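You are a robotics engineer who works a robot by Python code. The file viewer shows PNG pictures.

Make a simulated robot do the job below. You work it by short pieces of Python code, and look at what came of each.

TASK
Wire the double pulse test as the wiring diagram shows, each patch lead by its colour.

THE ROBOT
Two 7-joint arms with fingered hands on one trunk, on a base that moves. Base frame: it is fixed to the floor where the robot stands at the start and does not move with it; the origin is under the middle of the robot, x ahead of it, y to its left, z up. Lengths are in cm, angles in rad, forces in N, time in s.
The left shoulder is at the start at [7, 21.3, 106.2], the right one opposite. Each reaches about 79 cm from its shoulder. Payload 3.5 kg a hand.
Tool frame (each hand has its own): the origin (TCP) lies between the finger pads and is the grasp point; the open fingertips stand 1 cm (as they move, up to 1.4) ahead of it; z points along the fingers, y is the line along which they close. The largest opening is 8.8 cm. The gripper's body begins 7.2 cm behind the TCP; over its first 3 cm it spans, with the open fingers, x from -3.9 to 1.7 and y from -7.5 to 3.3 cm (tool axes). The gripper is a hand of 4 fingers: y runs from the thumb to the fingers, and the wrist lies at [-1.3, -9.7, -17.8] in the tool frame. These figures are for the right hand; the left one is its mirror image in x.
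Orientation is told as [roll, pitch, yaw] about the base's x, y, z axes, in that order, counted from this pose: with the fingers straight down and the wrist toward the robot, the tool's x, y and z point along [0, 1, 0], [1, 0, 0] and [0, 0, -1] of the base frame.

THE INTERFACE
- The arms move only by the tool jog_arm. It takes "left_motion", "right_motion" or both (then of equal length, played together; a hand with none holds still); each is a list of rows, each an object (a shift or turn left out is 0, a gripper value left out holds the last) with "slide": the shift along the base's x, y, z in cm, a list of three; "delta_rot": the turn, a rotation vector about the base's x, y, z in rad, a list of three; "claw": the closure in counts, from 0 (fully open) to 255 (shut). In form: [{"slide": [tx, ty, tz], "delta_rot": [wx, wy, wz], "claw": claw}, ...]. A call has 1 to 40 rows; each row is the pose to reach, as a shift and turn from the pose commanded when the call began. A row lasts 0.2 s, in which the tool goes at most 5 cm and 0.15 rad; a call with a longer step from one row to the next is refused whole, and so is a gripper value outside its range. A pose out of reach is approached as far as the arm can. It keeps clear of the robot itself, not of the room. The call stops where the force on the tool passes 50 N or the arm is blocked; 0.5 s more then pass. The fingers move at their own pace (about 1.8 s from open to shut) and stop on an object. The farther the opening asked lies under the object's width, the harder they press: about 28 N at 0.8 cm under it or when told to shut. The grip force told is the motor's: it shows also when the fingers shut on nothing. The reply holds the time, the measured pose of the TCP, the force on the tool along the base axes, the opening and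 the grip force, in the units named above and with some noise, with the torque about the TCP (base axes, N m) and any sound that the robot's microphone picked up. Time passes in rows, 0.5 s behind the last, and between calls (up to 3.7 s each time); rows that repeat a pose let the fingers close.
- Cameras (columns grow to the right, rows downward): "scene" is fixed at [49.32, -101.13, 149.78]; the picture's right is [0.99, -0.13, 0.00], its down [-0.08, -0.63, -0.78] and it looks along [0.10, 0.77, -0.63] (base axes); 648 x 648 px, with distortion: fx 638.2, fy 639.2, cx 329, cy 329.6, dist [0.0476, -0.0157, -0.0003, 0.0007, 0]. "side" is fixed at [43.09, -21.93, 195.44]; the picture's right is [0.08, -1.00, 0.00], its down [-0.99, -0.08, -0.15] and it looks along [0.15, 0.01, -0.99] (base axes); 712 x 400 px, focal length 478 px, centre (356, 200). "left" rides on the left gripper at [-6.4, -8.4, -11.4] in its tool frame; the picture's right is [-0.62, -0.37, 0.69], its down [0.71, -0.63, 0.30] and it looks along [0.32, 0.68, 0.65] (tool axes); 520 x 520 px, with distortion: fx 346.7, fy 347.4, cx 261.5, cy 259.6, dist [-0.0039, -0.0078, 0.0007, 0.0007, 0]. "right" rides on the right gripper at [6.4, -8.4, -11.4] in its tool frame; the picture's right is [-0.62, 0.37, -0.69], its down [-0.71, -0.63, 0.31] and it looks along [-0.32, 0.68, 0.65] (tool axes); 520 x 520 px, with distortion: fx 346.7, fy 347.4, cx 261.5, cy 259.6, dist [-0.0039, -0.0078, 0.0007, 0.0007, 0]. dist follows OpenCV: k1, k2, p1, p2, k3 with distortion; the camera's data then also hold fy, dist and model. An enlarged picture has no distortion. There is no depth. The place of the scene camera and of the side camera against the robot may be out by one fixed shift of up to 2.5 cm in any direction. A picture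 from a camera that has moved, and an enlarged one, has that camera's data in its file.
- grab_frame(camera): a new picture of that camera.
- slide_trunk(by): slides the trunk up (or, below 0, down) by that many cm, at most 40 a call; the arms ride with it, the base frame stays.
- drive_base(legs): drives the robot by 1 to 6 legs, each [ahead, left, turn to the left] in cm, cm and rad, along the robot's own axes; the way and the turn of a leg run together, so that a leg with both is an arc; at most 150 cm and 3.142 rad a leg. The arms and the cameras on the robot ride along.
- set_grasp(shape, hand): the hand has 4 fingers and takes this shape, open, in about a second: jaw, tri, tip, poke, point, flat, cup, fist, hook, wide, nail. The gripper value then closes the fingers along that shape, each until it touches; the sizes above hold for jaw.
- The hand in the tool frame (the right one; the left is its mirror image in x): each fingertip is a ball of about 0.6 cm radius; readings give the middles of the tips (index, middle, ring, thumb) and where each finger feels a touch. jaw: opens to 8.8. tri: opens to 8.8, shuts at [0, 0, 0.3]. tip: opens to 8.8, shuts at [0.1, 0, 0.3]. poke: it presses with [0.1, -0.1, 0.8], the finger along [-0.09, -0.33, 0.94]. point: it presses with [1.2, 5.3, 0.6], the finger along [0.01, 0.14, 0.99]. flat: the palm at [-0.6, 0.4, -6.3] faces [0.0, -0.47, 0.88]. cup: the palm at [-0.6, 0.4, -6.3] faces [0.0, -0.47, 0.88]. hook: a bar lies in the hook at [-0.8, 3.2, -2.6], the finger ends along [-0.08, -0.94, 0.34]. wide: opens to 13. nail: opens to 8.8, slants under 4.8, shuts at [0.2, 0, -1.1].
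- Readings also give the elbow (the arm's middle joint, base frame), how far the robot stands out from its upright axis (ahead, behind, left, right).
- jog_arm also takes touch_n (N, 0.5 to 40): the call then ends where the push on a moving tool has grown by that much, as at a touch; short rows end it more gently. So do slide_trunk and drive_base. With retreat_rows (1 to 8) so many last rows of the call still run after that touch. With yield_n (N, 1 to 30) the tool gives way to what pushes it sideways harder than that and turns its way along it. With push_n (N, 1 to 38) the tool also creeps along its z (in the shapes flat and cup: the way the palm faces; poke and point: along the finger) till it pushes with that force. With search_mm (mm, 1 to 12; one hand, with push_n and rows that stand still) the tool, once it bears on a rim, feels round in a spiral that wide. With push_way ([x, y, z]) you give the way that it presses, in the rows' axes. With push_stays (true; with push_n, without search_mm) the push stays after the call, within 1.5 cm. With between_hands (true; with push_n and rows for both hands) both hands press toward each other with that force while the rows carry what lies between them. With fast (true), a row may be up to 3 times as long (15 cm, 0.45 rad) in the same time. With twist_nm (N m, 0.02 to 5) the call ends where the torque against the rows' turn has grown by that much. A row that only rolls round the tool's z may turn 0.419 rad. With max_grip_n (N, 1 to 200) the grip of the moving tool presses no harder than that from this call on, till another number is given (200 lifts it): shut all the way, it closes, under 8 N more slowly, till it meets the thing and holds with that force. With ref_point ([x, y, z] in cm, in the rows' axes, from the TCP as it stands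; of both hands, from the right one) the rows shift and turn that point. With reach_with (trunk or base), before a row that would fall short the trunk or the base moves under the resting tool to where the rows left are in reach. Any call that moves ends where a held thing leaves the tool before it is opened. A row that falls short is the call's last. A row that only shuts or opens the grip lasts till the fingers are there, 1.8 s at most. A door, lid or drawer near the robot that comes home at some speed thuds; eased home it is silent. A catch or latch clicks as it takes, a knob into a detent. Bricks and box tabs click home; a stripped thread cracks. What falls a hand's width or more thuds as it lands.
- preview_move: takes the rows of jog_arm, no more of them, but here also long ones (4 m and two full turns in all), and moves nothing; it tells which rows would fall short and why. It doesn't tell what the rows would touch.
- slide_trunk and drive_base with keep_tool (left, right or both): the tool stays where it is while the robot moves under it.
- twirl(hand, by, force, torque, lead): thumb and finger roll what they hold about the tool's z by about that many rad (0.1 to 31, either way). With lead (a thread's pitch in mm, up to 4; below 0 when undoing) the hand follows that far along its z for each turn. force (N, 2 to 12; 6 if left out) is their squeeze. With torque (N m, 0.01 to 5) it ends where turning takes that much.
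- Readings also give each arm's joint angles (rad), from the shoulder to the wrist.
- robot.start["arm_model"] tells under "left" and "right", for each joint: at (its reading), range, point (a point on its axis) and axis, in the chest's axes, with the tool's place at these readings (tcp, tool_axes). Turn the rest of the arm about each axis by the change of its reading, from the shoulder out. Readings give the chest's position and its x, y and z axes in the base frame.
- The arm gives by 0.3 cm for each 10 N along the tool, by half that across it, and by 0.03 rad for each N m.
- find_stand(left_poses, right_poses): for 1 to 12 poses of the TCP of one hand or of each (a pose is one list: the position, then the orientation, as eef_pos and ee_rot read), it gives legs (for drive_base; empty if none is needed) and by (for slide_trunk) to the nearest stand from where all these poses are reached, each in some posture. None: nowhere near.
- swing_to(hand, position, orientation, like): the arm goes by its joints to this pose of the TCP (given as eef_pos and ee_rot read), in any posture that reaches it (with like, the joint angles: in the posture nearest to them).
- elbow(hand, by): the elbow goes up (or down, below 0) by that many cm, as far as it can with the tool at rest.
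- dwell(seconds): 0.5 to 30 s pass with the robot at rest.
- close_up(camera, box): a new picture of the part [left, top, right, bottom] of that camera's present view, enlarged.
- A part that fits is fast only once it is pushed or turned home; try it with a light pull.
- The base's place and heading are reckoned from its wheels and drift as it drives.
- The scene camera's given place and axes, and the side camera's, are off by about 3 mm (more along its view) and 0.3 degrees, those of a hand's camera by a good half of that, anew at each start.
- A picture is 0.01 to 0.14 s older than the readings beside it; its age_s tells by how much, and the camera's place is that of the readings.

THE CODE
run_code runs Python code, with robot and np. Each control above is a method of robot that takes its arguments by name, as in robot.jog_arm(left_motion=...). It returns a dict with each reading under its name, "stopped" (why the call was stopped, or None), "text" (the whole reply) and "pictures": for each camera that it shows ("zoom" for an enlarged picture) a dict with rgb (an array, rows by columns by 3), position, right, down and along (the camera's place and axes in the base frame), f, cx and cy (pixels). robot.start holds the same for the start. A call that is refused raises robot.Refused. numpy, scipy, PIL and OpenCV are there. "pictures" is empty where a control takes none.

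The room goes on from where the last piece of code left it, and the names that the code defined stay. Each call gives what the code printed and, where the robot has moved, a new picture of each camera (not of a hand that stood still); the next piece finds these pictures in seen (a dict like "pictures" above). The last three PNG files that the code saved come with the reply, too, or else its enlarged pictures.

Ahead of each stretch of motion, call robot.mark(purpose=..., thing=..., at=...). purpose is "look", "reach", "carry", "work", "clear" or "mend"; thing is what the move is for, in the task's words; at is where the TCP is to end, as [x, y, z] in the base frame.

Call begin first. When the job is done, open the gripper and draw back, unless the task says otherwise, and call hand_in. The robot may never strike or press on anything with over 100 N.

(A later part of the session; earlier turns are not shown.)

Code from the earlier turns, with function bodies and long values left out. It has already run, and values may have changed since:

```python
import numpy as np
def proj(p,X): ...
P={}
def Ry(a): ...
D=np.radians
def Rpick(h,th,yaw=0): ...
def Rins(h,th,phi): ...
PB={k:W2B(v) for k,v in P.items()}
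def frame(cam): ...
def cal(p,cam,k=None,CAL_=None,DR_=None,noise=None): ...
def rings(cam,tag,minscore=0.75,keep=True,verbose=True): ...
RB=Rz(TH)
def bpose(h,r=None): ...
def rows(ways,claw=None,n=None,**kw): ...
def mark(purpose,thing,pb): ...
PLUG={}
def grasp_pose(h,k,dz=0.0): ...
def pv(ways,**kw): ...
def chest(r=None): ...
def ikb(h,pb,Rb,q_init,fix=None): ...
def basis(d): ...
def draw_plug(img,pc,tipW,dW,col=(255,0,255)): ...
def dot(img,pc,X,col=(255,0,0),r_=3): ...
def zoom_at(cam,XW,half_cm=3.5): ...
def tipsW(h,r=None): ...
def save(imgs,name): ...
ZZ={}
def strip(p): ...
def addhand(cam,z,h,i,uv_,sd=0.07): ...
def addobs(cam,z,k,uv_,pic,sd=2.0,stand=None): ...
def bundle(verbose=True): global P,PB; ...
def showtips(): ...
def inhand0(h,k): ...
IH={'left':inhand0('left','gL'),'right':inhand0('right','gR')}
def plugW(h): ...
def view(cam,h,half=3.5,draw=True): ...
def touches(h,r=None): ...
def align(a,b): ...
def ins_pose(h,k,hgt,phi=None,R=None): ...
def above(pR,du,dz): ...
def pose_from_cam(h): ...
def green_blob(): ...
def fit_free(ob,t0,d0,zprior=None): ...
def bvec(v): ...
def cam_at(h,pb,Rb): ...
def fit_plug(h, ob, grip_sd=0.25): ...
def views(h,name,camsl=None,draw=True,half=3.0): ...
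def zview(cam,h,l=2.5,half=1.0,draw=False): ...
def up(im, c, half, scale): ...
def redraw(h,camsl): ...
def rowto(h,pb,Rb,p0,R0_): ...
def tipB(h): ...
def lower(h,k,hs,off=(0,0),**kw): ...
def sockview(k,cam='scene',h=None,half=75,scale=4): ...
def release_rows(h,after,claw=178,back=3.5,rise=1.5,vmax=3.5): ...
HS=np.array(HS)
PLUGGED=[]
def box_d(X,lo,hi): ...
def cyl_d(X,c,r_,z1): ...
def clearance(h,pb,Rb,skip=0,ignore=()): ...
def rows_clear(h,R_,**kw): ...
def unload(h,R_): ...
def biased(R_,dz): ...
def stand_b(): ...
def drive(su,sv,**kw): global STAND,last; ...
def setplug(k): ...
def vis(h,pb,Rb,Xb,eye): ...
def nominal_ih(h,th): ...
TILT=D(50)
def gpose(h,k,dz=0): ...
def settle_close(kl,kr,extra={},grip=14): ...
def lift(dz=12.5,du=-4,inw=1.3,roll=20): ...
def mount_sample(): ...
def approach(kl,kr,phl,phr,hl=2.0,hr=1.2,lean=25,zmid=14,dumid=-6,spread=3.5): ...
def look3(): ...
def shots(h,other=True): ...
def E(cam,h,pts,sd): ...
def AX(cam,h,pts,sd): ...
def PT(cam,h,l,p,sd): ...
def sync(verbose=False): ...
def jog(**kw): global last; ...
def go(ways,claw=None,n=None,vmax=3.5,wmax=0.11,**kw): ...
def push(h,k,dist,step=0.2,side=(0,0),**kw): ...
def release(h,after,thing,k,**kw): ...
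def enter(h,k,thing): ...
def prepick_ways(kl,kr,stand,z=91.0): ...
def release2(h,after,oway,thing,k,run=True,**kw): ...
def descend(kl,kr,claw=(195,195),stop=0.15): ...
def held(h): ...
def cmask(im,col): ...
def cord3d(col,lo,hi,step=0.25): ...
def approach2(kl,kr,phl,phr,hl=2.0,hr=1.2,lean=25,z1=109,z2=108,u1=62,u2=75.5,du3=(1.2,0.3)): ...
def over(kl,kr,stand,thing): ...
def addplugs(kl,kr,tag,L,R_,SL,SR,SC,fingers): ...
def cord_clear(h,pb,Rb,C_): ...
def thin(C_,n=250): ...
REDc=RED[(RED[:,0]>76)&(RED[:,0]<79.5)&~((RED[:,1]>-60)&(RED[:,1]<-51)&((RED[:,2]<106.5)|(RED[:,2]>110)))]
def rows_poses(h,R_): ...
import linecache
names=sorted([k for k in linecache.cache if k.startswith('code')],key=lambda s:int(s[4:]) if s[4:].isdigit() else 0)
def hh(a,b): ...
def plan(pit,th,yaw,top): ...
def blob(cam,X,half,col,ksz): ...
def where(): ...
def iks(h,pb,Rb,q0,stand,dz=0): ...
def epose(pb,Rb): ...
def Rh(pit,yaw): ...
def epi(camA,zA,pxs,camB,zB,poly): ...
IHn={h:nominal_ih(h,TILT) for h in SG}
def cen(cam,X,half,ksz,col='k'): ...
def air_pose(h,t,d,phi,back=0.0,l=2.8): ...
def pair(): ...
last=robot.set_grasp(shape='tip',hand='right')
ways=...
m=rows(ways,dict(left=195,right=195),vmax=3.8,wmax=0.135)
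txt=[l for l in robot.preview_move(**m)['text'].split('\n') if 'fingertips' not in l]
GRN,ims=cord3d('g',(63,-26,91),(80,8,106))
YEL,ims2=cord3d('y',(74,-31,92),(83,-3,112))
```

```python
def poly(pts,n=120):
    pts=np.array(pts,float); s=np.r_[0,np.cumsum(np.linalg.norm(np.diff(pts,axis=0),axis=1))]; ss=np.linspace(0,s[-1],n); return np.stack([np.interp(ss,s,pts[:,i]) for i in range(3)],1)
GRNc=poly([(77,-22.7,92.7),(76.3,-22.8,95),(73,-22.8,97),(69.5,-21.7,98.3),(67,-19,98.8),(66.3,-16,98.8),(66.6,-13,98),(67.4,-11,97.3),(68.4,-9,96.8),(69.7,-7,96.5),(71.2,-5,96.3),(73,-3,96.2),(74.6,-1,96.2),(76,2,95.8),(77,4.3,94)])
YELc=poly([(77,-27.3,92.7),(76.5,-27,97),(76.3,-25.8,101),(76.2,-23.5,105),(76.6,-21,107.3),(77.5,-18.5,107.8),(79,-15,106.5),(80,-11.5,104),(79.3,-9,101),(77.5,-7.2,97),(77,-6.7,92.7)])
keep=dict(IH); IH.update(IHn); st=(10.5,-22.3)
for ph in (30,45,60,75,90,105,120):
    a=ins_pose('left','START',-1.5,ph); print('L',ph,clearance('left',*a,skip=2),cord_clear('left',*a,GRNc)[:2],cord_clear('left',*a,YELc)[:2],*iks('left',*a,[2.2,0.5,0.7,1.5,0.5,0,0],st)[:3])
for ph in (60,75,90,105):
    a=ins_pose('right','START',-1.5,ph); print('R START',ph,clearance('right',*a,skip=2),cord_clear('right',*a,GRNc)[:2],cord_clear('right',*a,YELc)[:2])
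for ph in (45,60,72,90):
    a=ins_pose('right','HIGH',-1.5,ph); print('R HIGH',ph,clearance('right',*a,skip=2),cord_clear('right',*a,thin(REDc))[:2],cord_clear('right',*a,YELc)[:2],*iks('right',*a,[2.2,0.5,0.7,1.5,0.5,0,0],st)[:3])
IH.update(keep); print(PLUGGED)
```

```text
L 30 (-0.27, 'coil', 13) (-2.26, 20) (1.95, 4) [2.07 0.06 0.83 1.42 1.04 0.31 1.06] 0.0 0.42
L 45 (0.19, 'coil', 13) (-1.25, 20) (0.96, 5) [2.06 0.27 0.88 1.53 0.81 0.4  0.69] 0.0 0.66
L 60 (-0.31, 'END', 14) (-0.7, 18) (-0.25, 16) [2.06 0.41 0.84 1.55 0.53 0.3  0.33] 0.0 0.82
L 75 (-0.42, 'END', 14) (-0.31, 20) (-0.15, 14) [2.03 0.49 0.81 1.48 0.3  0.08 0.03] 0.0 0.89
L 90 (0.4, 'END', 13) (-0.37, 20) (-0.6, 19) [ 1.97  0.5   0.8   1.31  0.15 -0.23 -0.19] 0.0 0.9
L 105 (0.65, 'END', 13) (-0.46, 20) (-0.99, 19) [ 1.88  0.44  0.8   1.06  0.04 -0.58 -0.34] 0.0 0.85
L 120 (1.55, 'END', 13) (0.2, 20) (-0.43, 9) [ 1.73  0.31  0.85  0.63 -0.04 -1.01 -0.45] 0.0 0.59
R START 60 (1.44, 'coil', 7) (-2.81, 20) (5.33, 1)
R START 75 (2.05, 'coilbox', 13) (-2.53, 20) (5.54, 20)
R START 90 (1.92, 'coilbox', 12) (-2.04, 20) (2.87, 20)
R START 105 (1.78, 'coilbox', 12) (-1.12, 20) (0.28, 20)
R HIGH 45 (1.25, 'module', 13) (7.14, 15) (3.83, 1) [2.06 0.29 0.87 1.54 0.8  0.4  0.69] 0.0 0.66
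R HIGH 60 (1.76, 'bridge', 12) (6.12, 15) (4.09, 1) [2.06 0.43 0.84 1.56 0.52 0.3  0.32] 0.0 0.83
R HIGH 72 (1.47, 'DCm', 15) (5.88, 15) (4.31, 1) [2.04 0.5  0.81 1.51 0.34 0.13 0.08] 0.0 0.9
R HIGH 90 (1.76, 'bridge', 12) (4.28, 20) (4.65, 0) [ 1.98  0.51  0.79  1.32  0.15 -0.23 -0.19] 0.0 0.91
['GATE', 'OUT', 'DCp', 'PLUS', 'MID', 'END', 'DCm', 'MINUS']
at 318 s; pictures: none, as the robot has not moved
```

```python
HS2=np.vstack([HS,[[-0.75,-0.3,-4.8,0.6],[-2.1,-0.5,-5.4,0.6],[-2.6,0.8,-3.35,0.6],[-2.3,-0.4,-4.4,0.6]]])
def tight(pb,Rb):
    X=pb+(HS2[:,:3]*[-1,1,1])@Rb.T; r_=HS2[:,3]
    e=np.minimum(cyl_d(X,PB['END'],.62,91.75),cyl_d(X,PB['END'],.4,92.75))-r_; c=cyl_d(X,(70.1,-9.8),2.75,93.3)-r_
    return round(float(e.min()),2),int(e.argmin()),round(float(c.min()),2),int(c.argmin())
keep=dict(IH); IH.update(IHn)
for ph in (44,48,52,56,60,80,85,90,95,100,105,110):
    print(ph,[tight(*ins_pose('left','START',hg,ph)) for hg in (0,-1.55)])
IH.update(keep)
```

```text
44 [(1.28, 12, 0.15, 13), (0.89, 10, -0.46, 25)]
48 [(0.98, 12, 0.35, 13), (0.74, 12, -0.25, 25)]
52 [(0.69, 12, 0.57, 13), (0.45, 12, 0.05, 25)]
56 [(0.45, 12, 0.82, 13), (0.2, 12, 0.38, 25)]
60 [(0.26, 12, 1.09, 13), (-0.15, 14, 0.52, 7)]
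80 [(0.66, 26, 1.71, 6), (0.08, 14, 0.49, 7)]
85 [(0.74, 26, 1.71, 6), (0.47, 25, 0.58, 7)]
90 [(0.72, 13, 1.73, 6), (0.23, 25, 0.72, 7)]
95 [(0.7, 13, 1.78, 6), (0.16, 25, 0.9, 7)]
100 [(0.79, 13, 1.85, 6), (0.24, 25, 1.12, 7)]
105 [(0.96, 13, 1.94, 6), (0.47, 25, 1.36, 7)]
110 [(1.21, 13, 2.05, 6), (0.82, 25, 1.63, 7)]
at 318 s; pictures: none, as the robot has not moved
```

```python
m={}
for h,k,l in (('left','bL',3.15),('right','bR',3.0)):
    pb,Rb=bpose(h); ft=np.array(last[h+'_fingertips']); mid=pb+Rb@(ft[0]+ft[3])/2; t,d=PLUG[k]; e=t-l*d-mid; e[2]=-0.08; print(h,np.round(e,2))
    row=dict(slide=bvec(e),delta_rot=bvec([0,-0.025,0]))
    m[h+'_motion']=[row]*4+[dict(row,claw=255)]*3
jog(**m,push_n=2.5,push_way=[0,0,-1],max_grip_n=8); showtips()
for h,k in (('left','bL'),('right','bR')):
    IH[h]=inhand0(h,k); print(h,last[h+'_fingertips'][0],last[h+'_fingertips'][3],np.round(IH[h][0],2))
save([view(h,h,3.0) for h in ('left','right')],'z1.png'); save([view('scene','right',3.0)],'z2.png'); save([view('side',h,3.0) for h in ('left','right')],'z3.png')
```

```text
left [ 0.04 -0.41 -0.08]
right [-0.13  0.2  -0.08]
t 320.0 stopped None base [18.6, -46.22, 0.143] chest z 106.3
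  left B [ 59.66 -22.29  84.79] rot [0.873, -0.029, 0.143] F [1.7, 0.3, 3.7] w 0.3 g 8.5 q [ 2.22 -0.16  0.46  2.09  1.25  0.29  0.15]
  right B [ 59.89 -67.01  84.8 ] rot [-0.872, -0.025, 0.155] F [1.1, 0.0, 3.7] w 0.48 g 7.9 q [ 2.22 -0.31  0.57  1.98  1.29  0.12  0.16]
  > left_mean force: [0.42, 0.23, 2.89]
  > left_touch: [[-0.1, 0.75, 0.69], -, -, [0.04, -0.72, 0.29]]
  > right_mean force: [0.18, 0.86, 2.8]
  > right_touch: [[0.08, 0.87, 0.76], -, -, [0.0, -0.58, 0.28]]
  > left joints allow a turn about the tool's z of: [2.618, 0.0]
  > right joints allow a turn about the tool's z of: [0.0, -2.443]
right index [ 60.99 -67.99  84.67] thumb [ 59.05 -68.09  84.75] mid [ 60.02 -68.04  84.71]
left index [ 61.07 -22.47  84.64] thumb [ 59.12 -22.62  84.8 ] mid [ 60.1  -22.54  84.72]
left [0.04, 0.89, 0.53] [0.1, -1.05, 0.27] [ 1.98 -0.21  2.87]
right [0.01, 0.88, 0.36] [-0.15, -1.05, 0.34] [-1.94 -0.12  2.71]
at 320 s; pictures: scene, right, left, side, z1.png, z2.png, z3.png
```

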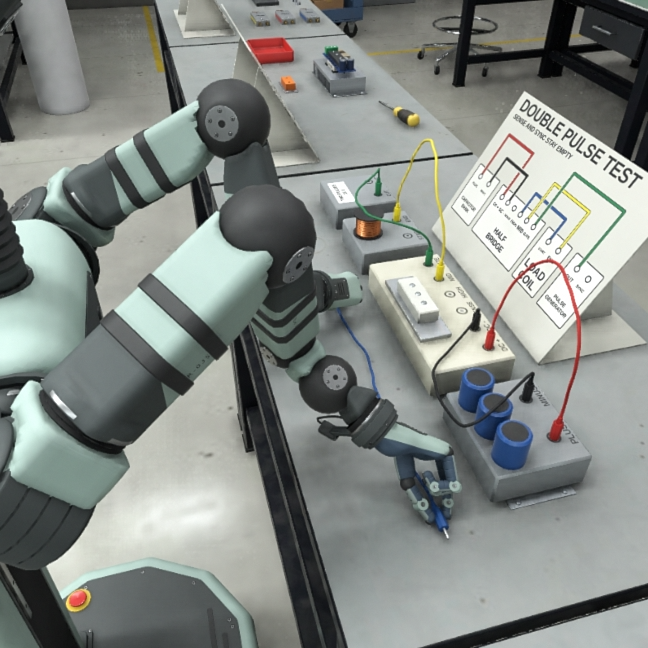

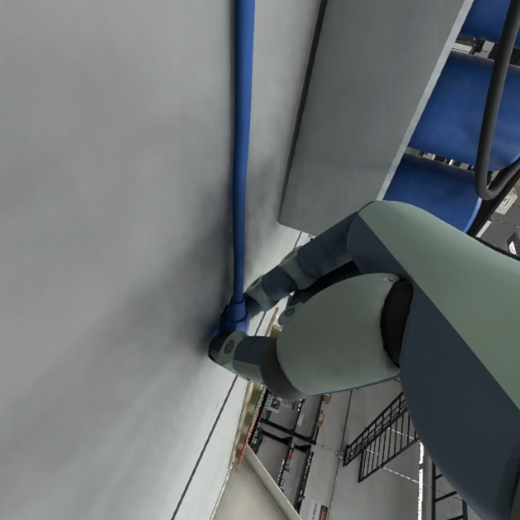

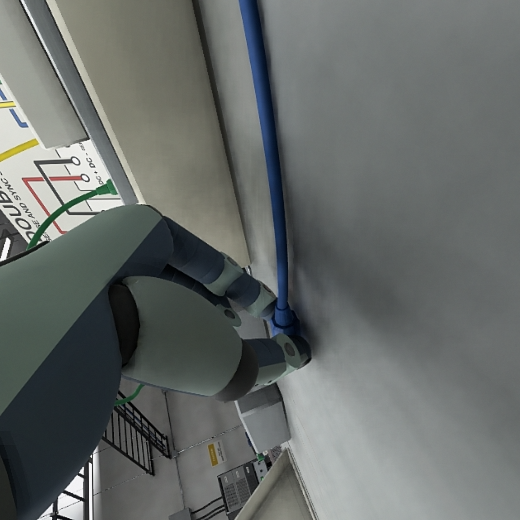

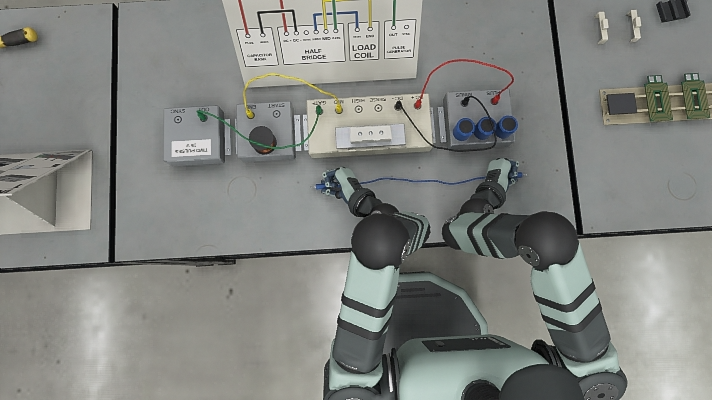

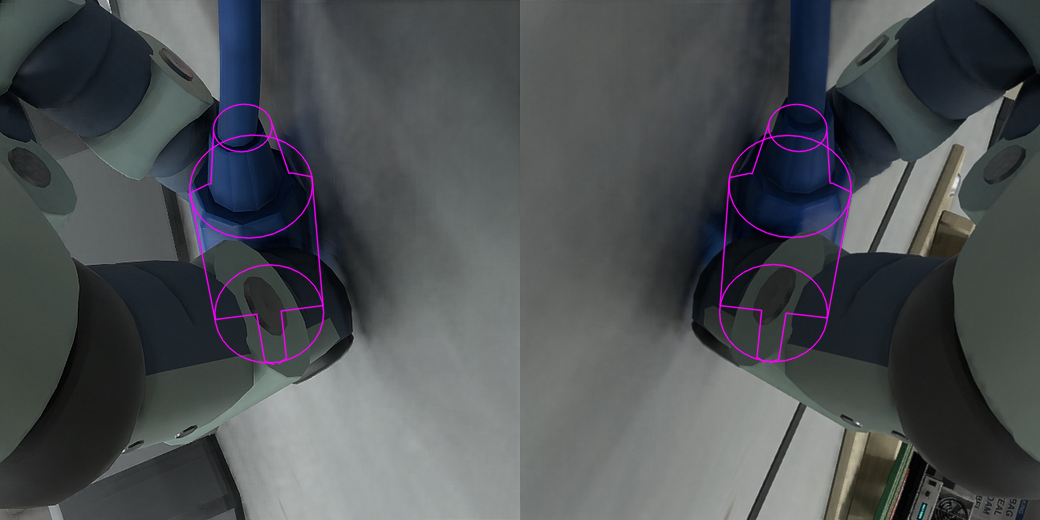

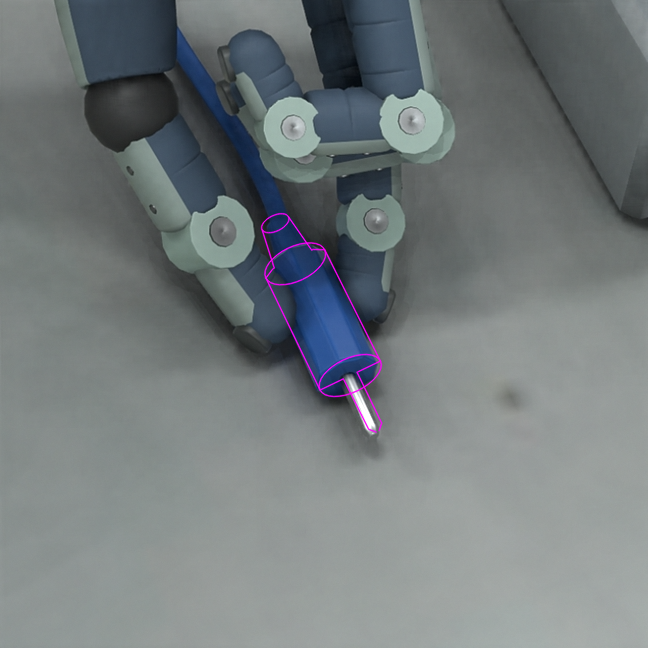

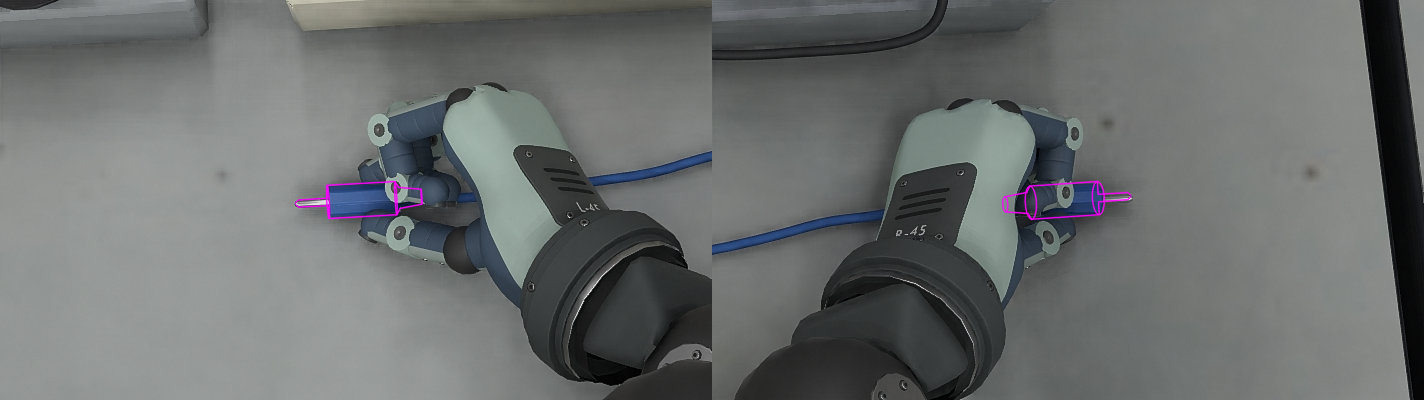

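```python
def held(h):
    T=touches(h); return T is not None and T[0] is not None and T[3] is not None and 0.9<T[0][1]-T[3][1]<1.55 and last[h+'_grip_force']>5
mark('carry','blue patch lead',PB['HIGH']+[0,0,2]); lift(dz=15,du=-1.5,inw=1.4,roll=24); print(held('left'),held('right'))
if held('left') and held('right'):
    drive(11,-22.3); sync(); rings('left','21'); rings('right','21'); bundle(); look3(); print(held('left'),held('right'))
```

```text
9 ['every row is in reach']
t 322.3 stopped None base [18.6, -46.22, 0.143] chest z 106.45
  left B [ 58.07 -23.66  99.69] rot [0.454, -0.025, 0.148] F [-1.0, -0.7, -0.4] w 0.14 g 3.7 q [ 2.8   0.34  0.62  2.21  1.06 -0.02 -0.23]
  right B [ 58.36 -65.53  99.95] rot [-0.453, -0.025, 0.141] F [0.2, 0.3, 0.4] w 0.41 g 3.7 q [ 2.72  0.18  0.8   2.13  1.13 -0.11 -0.09]
  > left_touch: [[-0.01, 0.47, 0.4], -, -, [0.0, -0.69, 0.27]]
  > right_touch: [[-0.06, 0.61, 0.4], -, -, [0.0, -0.61, 0.31]]
  > left joints allow a turn about the tool's z of: [2.967, -1.222]
  > right joints allow a turn about the tool's z of: [0.873, -2.793]
right [0.07, 0.92, 0.33] [-0.14, -1.11, 0.32]
left [0.04, 0.89, 0.53] [0.04, -1.16, 0.29]
False False
at 322 s; pictures: scene, right, left, side, z1.png, z2.png, z3.png
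```

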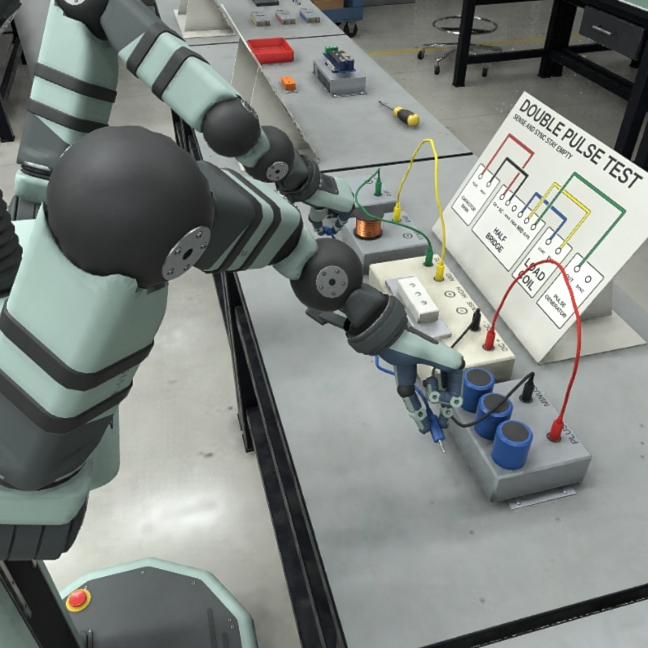

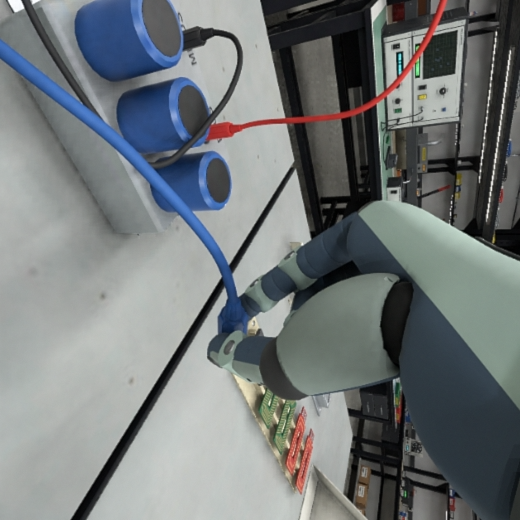

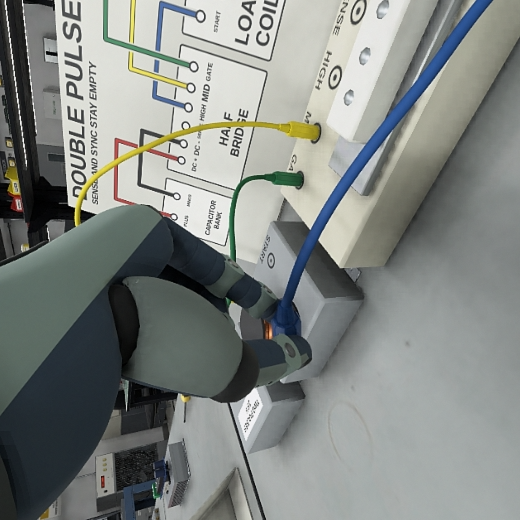

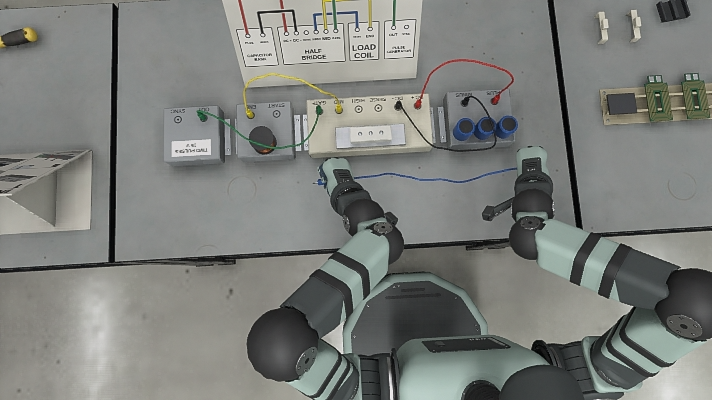

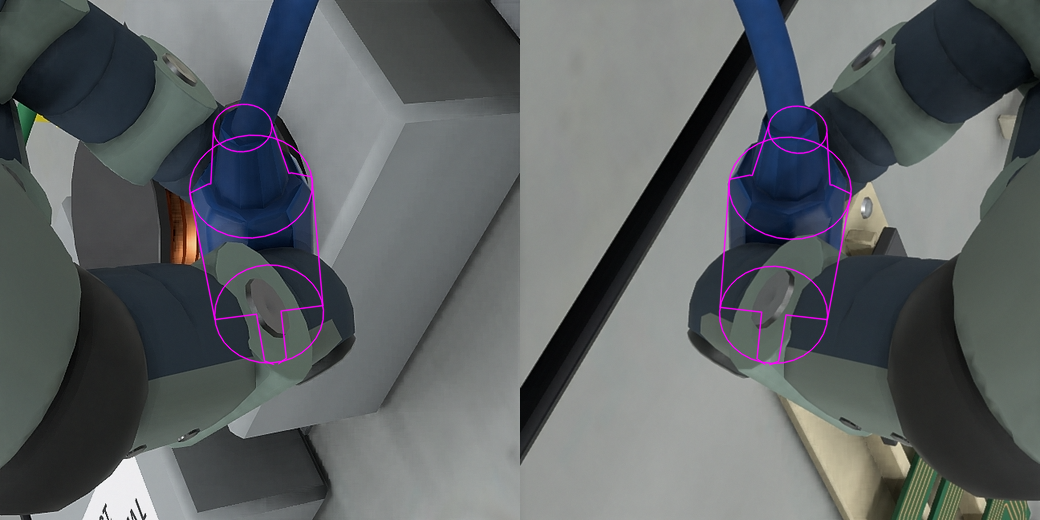

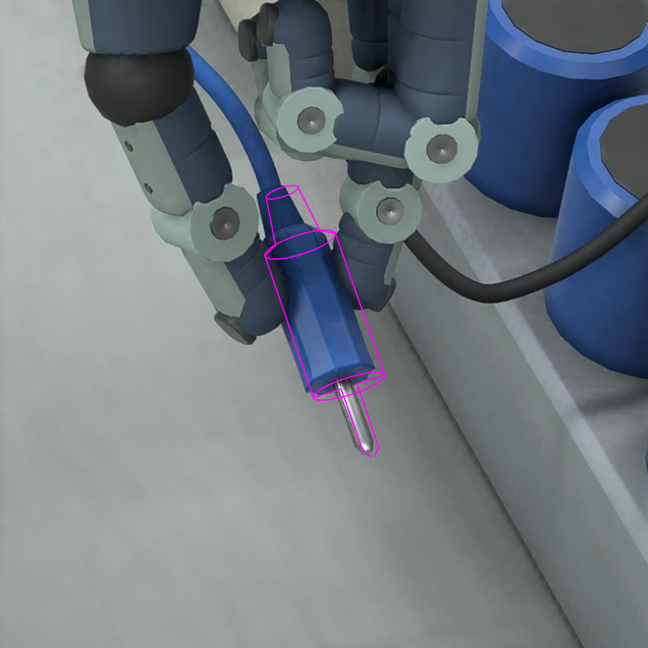

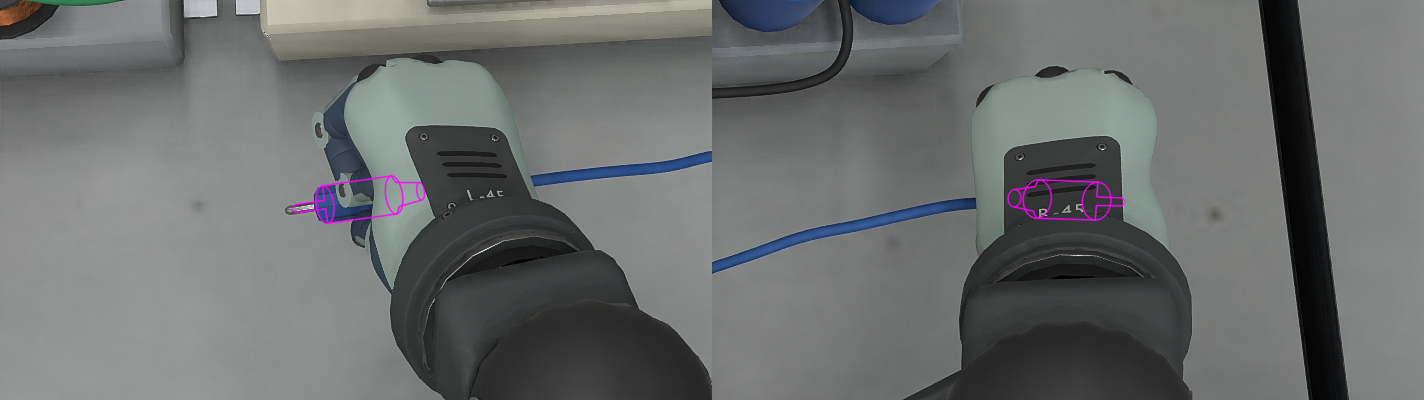

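```python
jog(left_motion=[dict(claw=255)],right_motion=[dict(claw=255)],max_grip_n=9); print(held('left'),held('right'))
def pinched(h):
    T=touches(h); return T is not None and T[0] is not None and T[3] is not None and 0.9<T[0][1]-T[3][1]<1.55
if pinched('left') and pinched('right'):
    drive(11,-22.3); sync(); rings('left','21'); rings('right','21'); bundle(); look3(); print(held('left'),held('right'))
```

```text
t 322.7 stopped None base [18.6, -46.22, 0.143] chest z 106.45
  left B [ 58.05 -23.66  99.69] rot [0.455, -0.026, 0.15] F [-0.2, 0.5, -0.4] w 0.17 g 4.4 q [ 2.8   0.34  0.62  2.21  1.06 -0.02 -0.23]
  right B [ 58.34 -65.53  99.94] rot [-0.455, -0.025, 0.14] F [0.0, 0.2, -0.1] w 0.41 g 3.9 q [ 2.72  0.18  0.8   2.13  1.14 -0.11 -0.08]
  > left_mean force: [0.18, -0.38, -0.04]
  > left_touch: [[0.0, 0.48, 0.4], -, -, [0.0, -0.7, 0.3]]
  > right_mean force: [0.37, 0.16, 0.08]
  > right_touch: [[-0.04, 0.62, 0.38], -, -, [0.03, -0.65, 0.33]]
  > left joints allow a turn about the tool's z of: [2.967, -1.222]
  > right joints allow a turn about the tool's z of: [0.873, -2.793]
False False
leg [-1.288 26.696  0.   ]
t 324.5 stopped None base [13.1, -19.62, 0.15] chest z 106.34
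  left B [56.72  3.42 99.73] rot [0.454, -0.028, 0.15] F [0.1, -0.7, -0.8] w 0.25 g 3.8 q [ 2.8   0.33  0.63  2.21  1.06 -0.03 -0.22]
  right B [ 57.05 -38.68  99.8 ] rot [-0.46, -0.026, 0.142] F [-0.2, -0.5, -0.7] w 0.28 g 4.0 q [ 2.72  0.18  0.8   2.13  1.13 -0.11 -0.09]
  > left_touch: [[0.0, 0.46, 0.47], -, -, [-0.05, -0.7, 0.33]]
  > right_touch: [[0.05, 0.6, 0.4], -, -, [0.04, -0.52, 0.32]]
stand (array([ 10.63568735, -21.88309682]), np.float64(0.006344440337624185))
left SYNC [-0.19 -0.09] 0.92
right HIGH [0.05 0.08] 0.92; SENSE [0.07 0.09] 0.92
Traceback (most recent call last):
  File "code152", line 5, in <module>
    drive(11,-22.3); sync(); rings('left','21'); rings('right','21'); bundle(); look3(); print(held('left'),held('right'))
                                                                      ~~~~~~^^
  File "code22", line 49, in bundle
    s=least_squares(rs,x0,x_scale='jac',max_nfev=15)
  File "code22", line 38, in rs
    else: r+=[(Cc[c][:3]-camR(st[c])@sh)/0.3,Cc[c][3:]/0.004]
                              ~~^^^
TypeError: tuple indices must be integers or slices, not str
at 325 s; pictures: scene, right, left, side, 1327_zoom.png, 1328_zoom.png, 1329_zoom.png
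```

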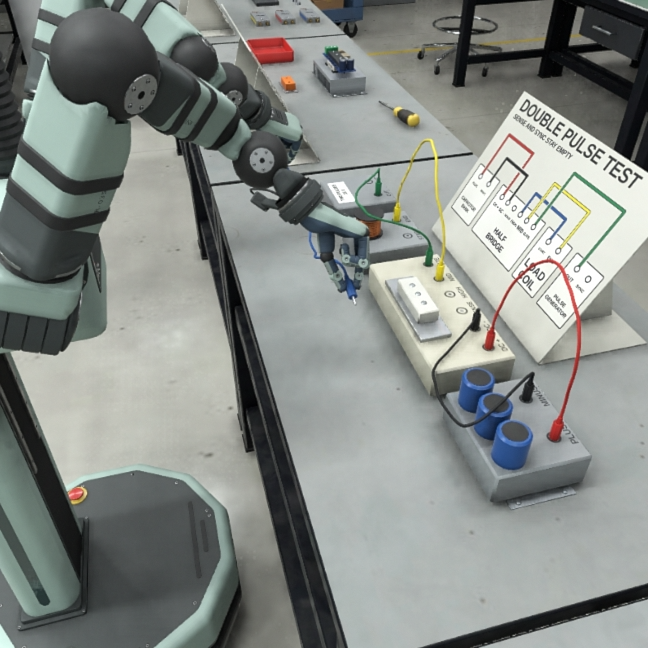

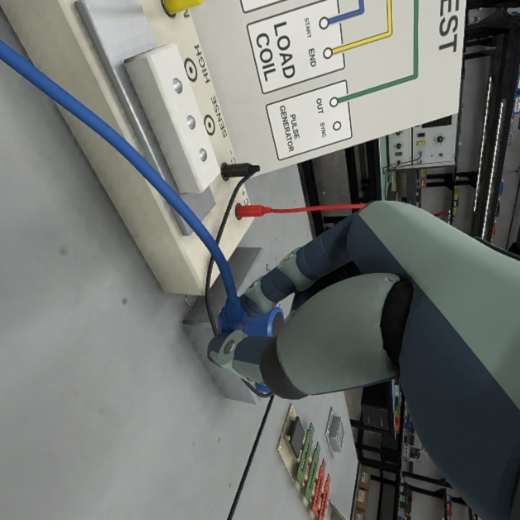

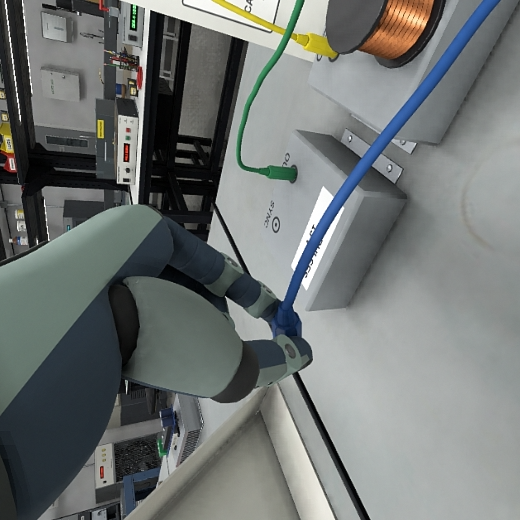

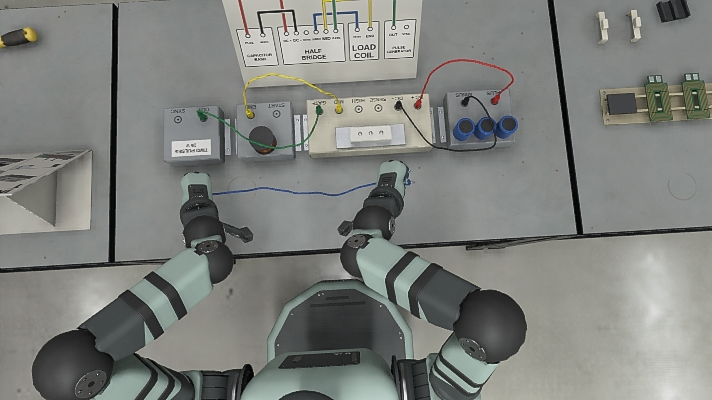

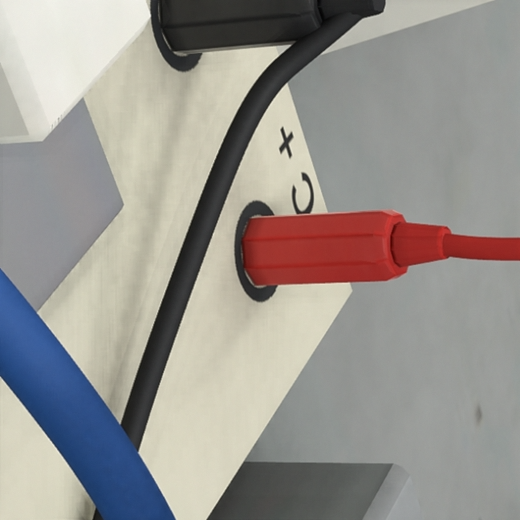

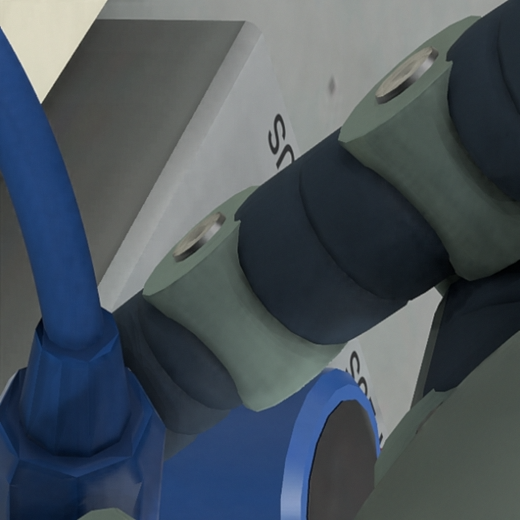

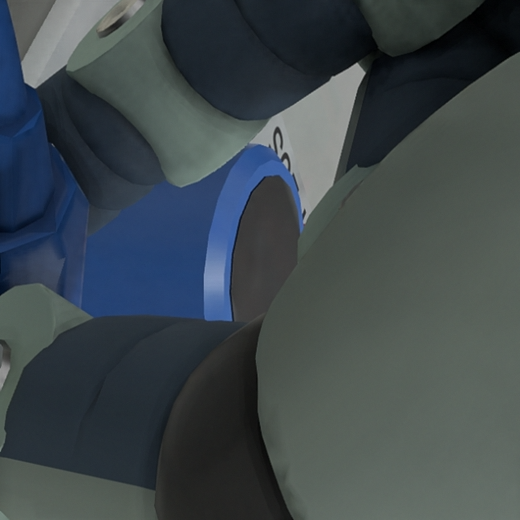

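```python
import re
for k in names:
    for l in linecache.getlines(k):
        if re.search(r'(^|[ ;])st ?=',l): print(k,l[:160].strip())
st=robot.start['pictures']; bundle(); look3()
a=ins_pose('left','START',2.2,56); b=ins_pose('right','HIGH',1.2,72); ways={}
ways['left']=[(np.array([60,-7,106.]),Ry(D(10))@Rins('left',TILT+D(22),D(80))),(np.array([70.5,-12,104.7]),Ry(D(8))@a[1]),(a[0]+[-1.0,0,4.5],Ry(D(3))@a[1]),a]
ways['right']=[(np.array([60,-34.5,105.]),Ry(D(10))@Rins('right',TILT+D(22),D(86))),(np.array([70.5,-32.6,103]),Ry(D(8))@b[1]),(b[0]+[-0.6,0,4.2],Ry(D(3))@b[1]),b]
m=rows(ways,dict(left=255,right=255),vmax=3.0,wmax=0.11); txt=[l for l in robot.preview_move(**m)['text'].split('\n') if 'fingertips' not in l]; print(len(m['left_motion']),txt)
PL,PR=rows_poses('left',m['left_motion']),rows_poses('right',m['right_motion'])
print(min(rows_clear('left',m['left_motion'])),min(rows_clear('right',m['right_motion'])),min(hh(x,y) for x,y in zip(PL,PR)))
for x,y in zip(PL,PR):
    ta=x[0]+x[1]@IH['left'][0]; da=x[1]@IH['left'][1]; tb=y[0]+y[1]@IH['right'][0]; db=y[1]@IH['right'][1]
    print(np.round(ta,1),np.round(tb,1),round(np.linalg.norm(ta-5*da-tb+5*db),1),'pin-green',round(np.linalg.norm(GRNc-ta,axis=1).min(),1),cord_clear('left',*x,GRNc)[0],cord_clear('left',*x,YELc)[0],cord_clear('right',*y,YELc)[0])
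```

```text
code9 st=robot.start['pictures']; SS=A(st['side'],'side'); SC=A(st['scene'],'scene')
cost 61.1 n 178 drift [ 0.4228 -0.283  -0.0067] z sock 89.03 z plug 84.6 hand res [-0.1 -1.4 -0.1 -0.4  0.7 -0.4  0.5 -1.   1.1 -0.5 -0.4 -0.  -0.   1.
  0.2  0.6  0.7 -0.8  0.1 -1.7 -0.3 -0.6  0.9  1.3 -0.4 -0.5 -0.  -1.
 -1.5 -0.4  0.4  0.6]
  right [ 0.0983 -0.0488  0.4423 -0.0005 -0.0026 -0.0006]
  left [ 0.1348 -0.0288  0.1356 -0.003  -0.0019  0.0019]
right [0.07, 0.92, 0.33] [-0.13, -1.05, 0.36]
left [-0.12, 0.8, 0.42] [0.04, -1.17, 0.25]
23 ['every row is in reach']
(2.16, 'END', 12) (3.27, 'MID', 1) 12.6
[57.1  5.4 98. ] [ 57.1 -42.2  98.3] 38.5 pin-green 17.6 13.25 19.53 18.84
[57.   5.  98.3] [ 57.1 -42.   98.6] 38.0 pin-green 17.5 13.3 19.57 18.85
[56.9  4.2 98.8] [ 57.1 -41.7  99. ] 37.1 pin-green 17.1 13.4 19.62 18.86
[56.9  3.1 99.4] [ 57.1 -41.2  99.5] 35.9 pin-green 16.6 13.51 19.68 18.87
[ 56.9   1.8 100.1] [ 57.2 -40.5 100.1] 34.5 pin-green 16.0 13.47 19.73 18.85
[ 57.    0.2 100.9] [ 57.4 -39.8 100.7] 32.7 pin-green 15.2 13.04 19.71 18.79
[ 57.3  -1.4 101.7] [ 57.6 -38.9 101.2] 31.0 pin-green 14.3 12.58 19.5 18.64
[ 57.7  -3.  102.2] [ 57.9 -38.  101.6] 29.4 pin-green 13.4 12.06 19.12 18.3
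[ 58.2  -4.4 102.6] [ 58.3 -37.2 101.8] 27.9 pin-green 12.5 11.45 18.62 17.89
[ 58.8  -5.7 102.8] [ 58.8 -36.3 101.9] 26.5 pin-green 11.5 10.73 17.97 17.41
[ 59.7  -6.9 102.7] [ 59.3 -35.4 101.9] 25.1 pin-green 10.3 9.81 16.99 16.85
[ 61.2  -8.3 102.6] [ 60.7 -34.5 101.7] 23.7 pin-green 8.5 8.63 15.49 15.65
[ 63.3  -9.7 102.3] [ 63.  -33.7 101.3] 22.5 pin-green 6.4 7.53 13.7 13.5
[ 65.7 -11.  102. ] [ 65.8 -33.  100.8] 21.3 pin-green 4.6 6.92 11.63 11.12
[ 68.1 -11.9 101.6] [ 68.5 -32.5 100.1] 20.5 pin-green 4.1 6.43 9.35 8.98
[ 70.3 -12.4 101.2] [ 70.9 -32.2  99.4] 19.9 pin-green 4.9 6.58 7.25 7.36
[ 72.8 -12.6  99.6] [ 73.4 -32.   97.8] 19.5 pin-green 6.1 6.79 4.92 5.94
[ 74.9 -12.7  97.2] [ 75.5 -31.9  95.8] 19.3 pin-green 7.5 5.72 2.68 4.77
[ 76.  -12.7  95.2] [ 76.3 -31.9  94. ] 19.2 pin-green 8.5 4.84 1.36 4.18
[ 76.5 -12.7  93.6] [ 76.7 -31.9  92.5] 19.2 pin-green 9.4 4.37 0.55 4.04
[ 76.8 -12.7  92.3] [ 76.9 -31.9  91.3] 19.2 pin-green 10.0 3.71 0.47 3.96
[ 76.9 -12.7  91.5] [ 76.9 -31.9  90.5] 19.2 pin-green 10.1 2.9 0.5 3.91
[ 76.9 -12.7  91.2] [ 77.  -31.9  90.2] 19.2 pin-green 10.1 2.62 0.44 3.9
at 325 s; pictures: scene, side, z1.png, z2.png, z3.png
```

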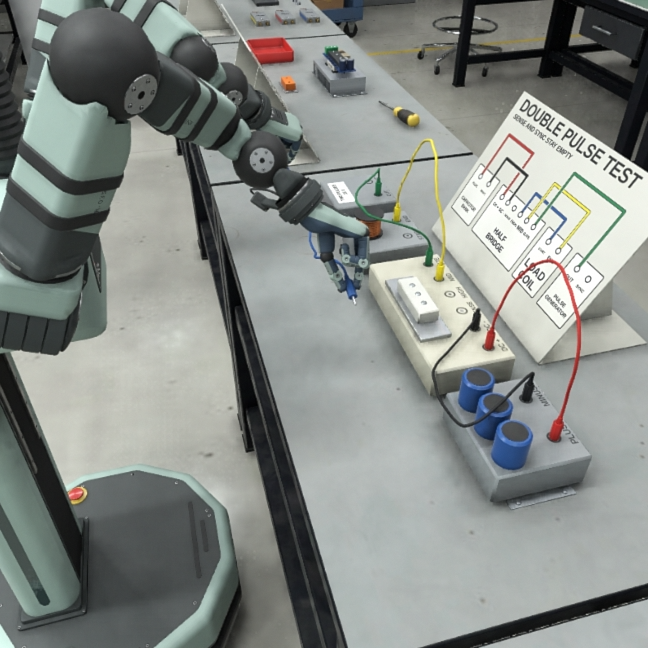

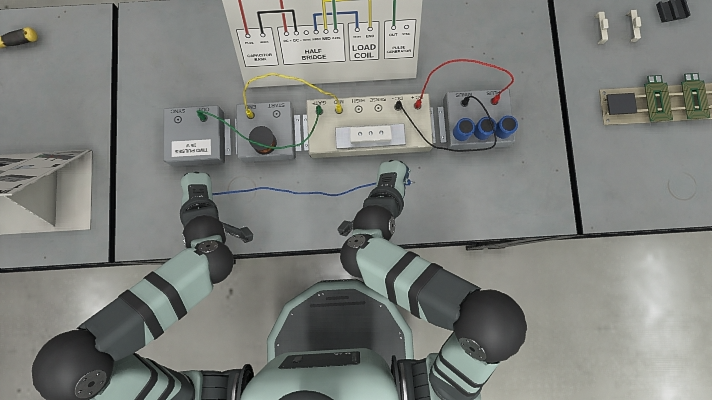

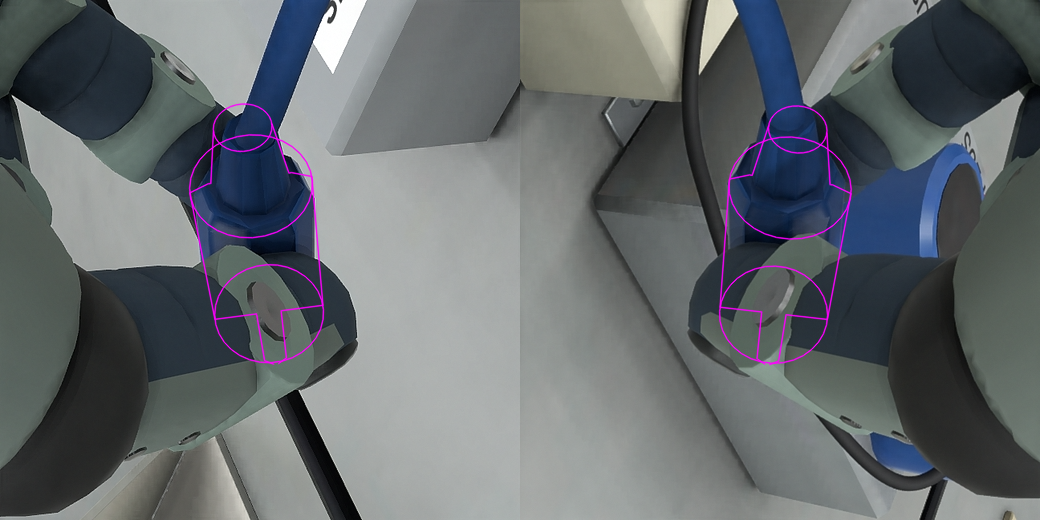

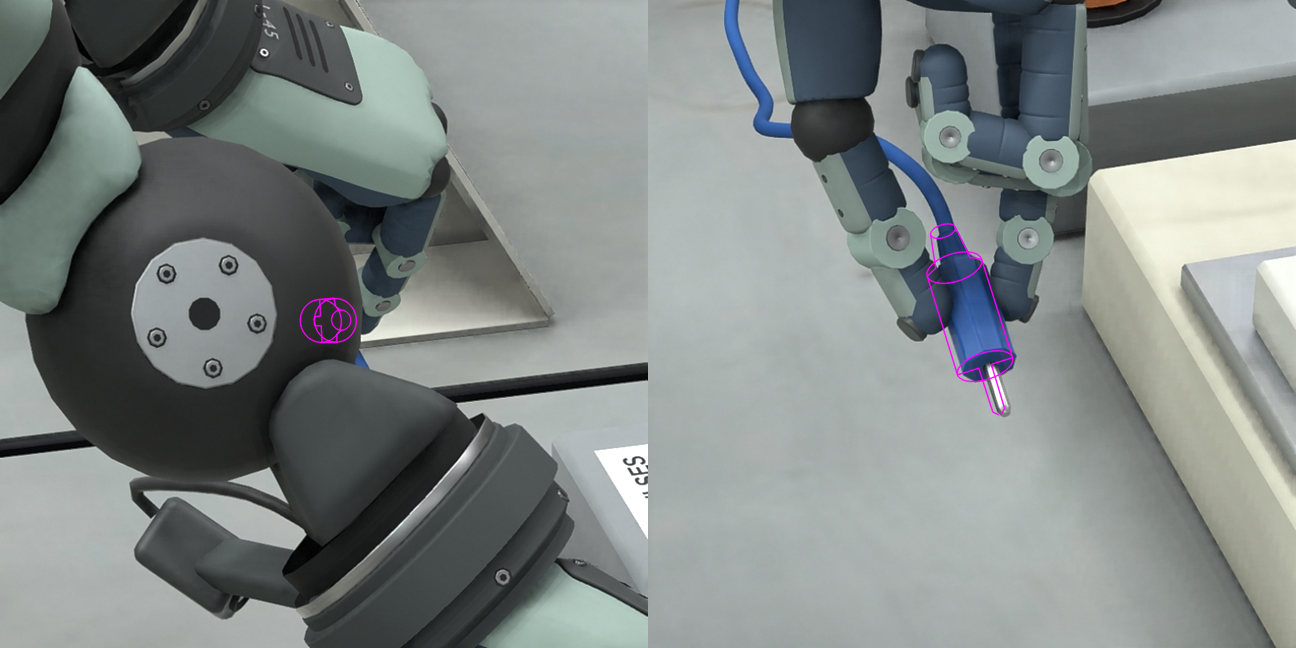

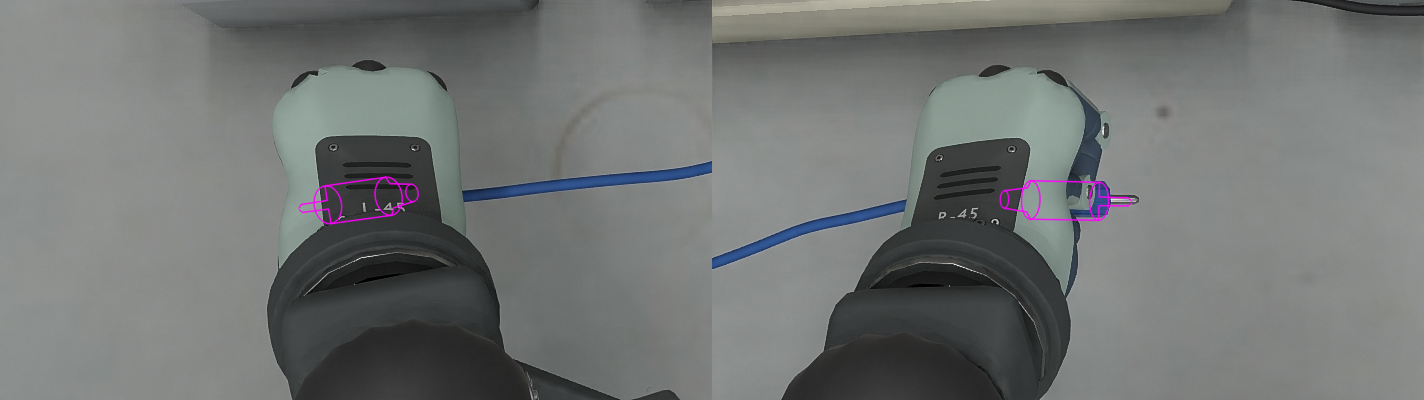

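```python
w1={'left':[(np.array([58.5,-4.0,104.5]),Ry(D(7))@Rins('left',TILT+D(34),D(84))),(np.array([62.5,-10.5,105.8]),Ry(D(10))@Rins('left',TILT+D(4),D(68)))],
    'right':[(np.array([58.5,-36,103.8]),Ry(D(7))@Rins('right',TILT+D(34),D(87))),(np.array([62.5,-33,104.8]),Ry(D(10))@Rins('right',TILT+D(4),D(79)))]}
m=rows(w1,dict(left=255,right=255),vmax=3.0,wmax=0.12); txt=[l for l in robot.preview_move(**m)['text'].split('\n') if 'fingertips' not in l]; print(len(m['left_motion']),txt)
if not any('short' in l for l in txt):
    mark('carry','blue patch lead',b[0]); jog(**m,max_grip_n=11); look3()
```

```text
14 ['every row is in reach']
t 328.3 stopped None base [13.11, -19.59, 0.152] chest z 106.51
  left B [ 61.96 -10.08 105.84] rot [-0.559, 0.158, 0.542] F [-0.5, 0.1, 0.3] w 0.35 g 5.0 q [ 2.63  0.62  0.92  1.95  0.87 -0.2   0.43]
  right B [ 62.33 -32.52 104.61] rot [0.601, 0.168, -0.043] F [-0.5, 0.2, 0.0] w 0.39 g 5.5 q [ 2.57  0.71  0.91  1.92  0.75 -0.25  0.19]
  > left_touch: [[-0.16, 0.52, 0.39], -, -, [0.0, -0.74, 0.26]]
  > right_touch: [[0.02, 0.57, 0.39], -, -, [-0.14, -0.62, 0.25]]
  > left joints allow a turn about the tool's z of: [4.712, -1.571]
  > right joints allow a turn about the tool's z of: [1.396, -3.142]
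right [-0.04, 0.98, 0.46] [-0.13, -1.05, 0.36]
left [-0.05, 0.87, 0.32] [-0.02, -1.11, 0.34]
at 328 s; pictures: scene, right, left, side, z1.png, z2.png, z3.png
```

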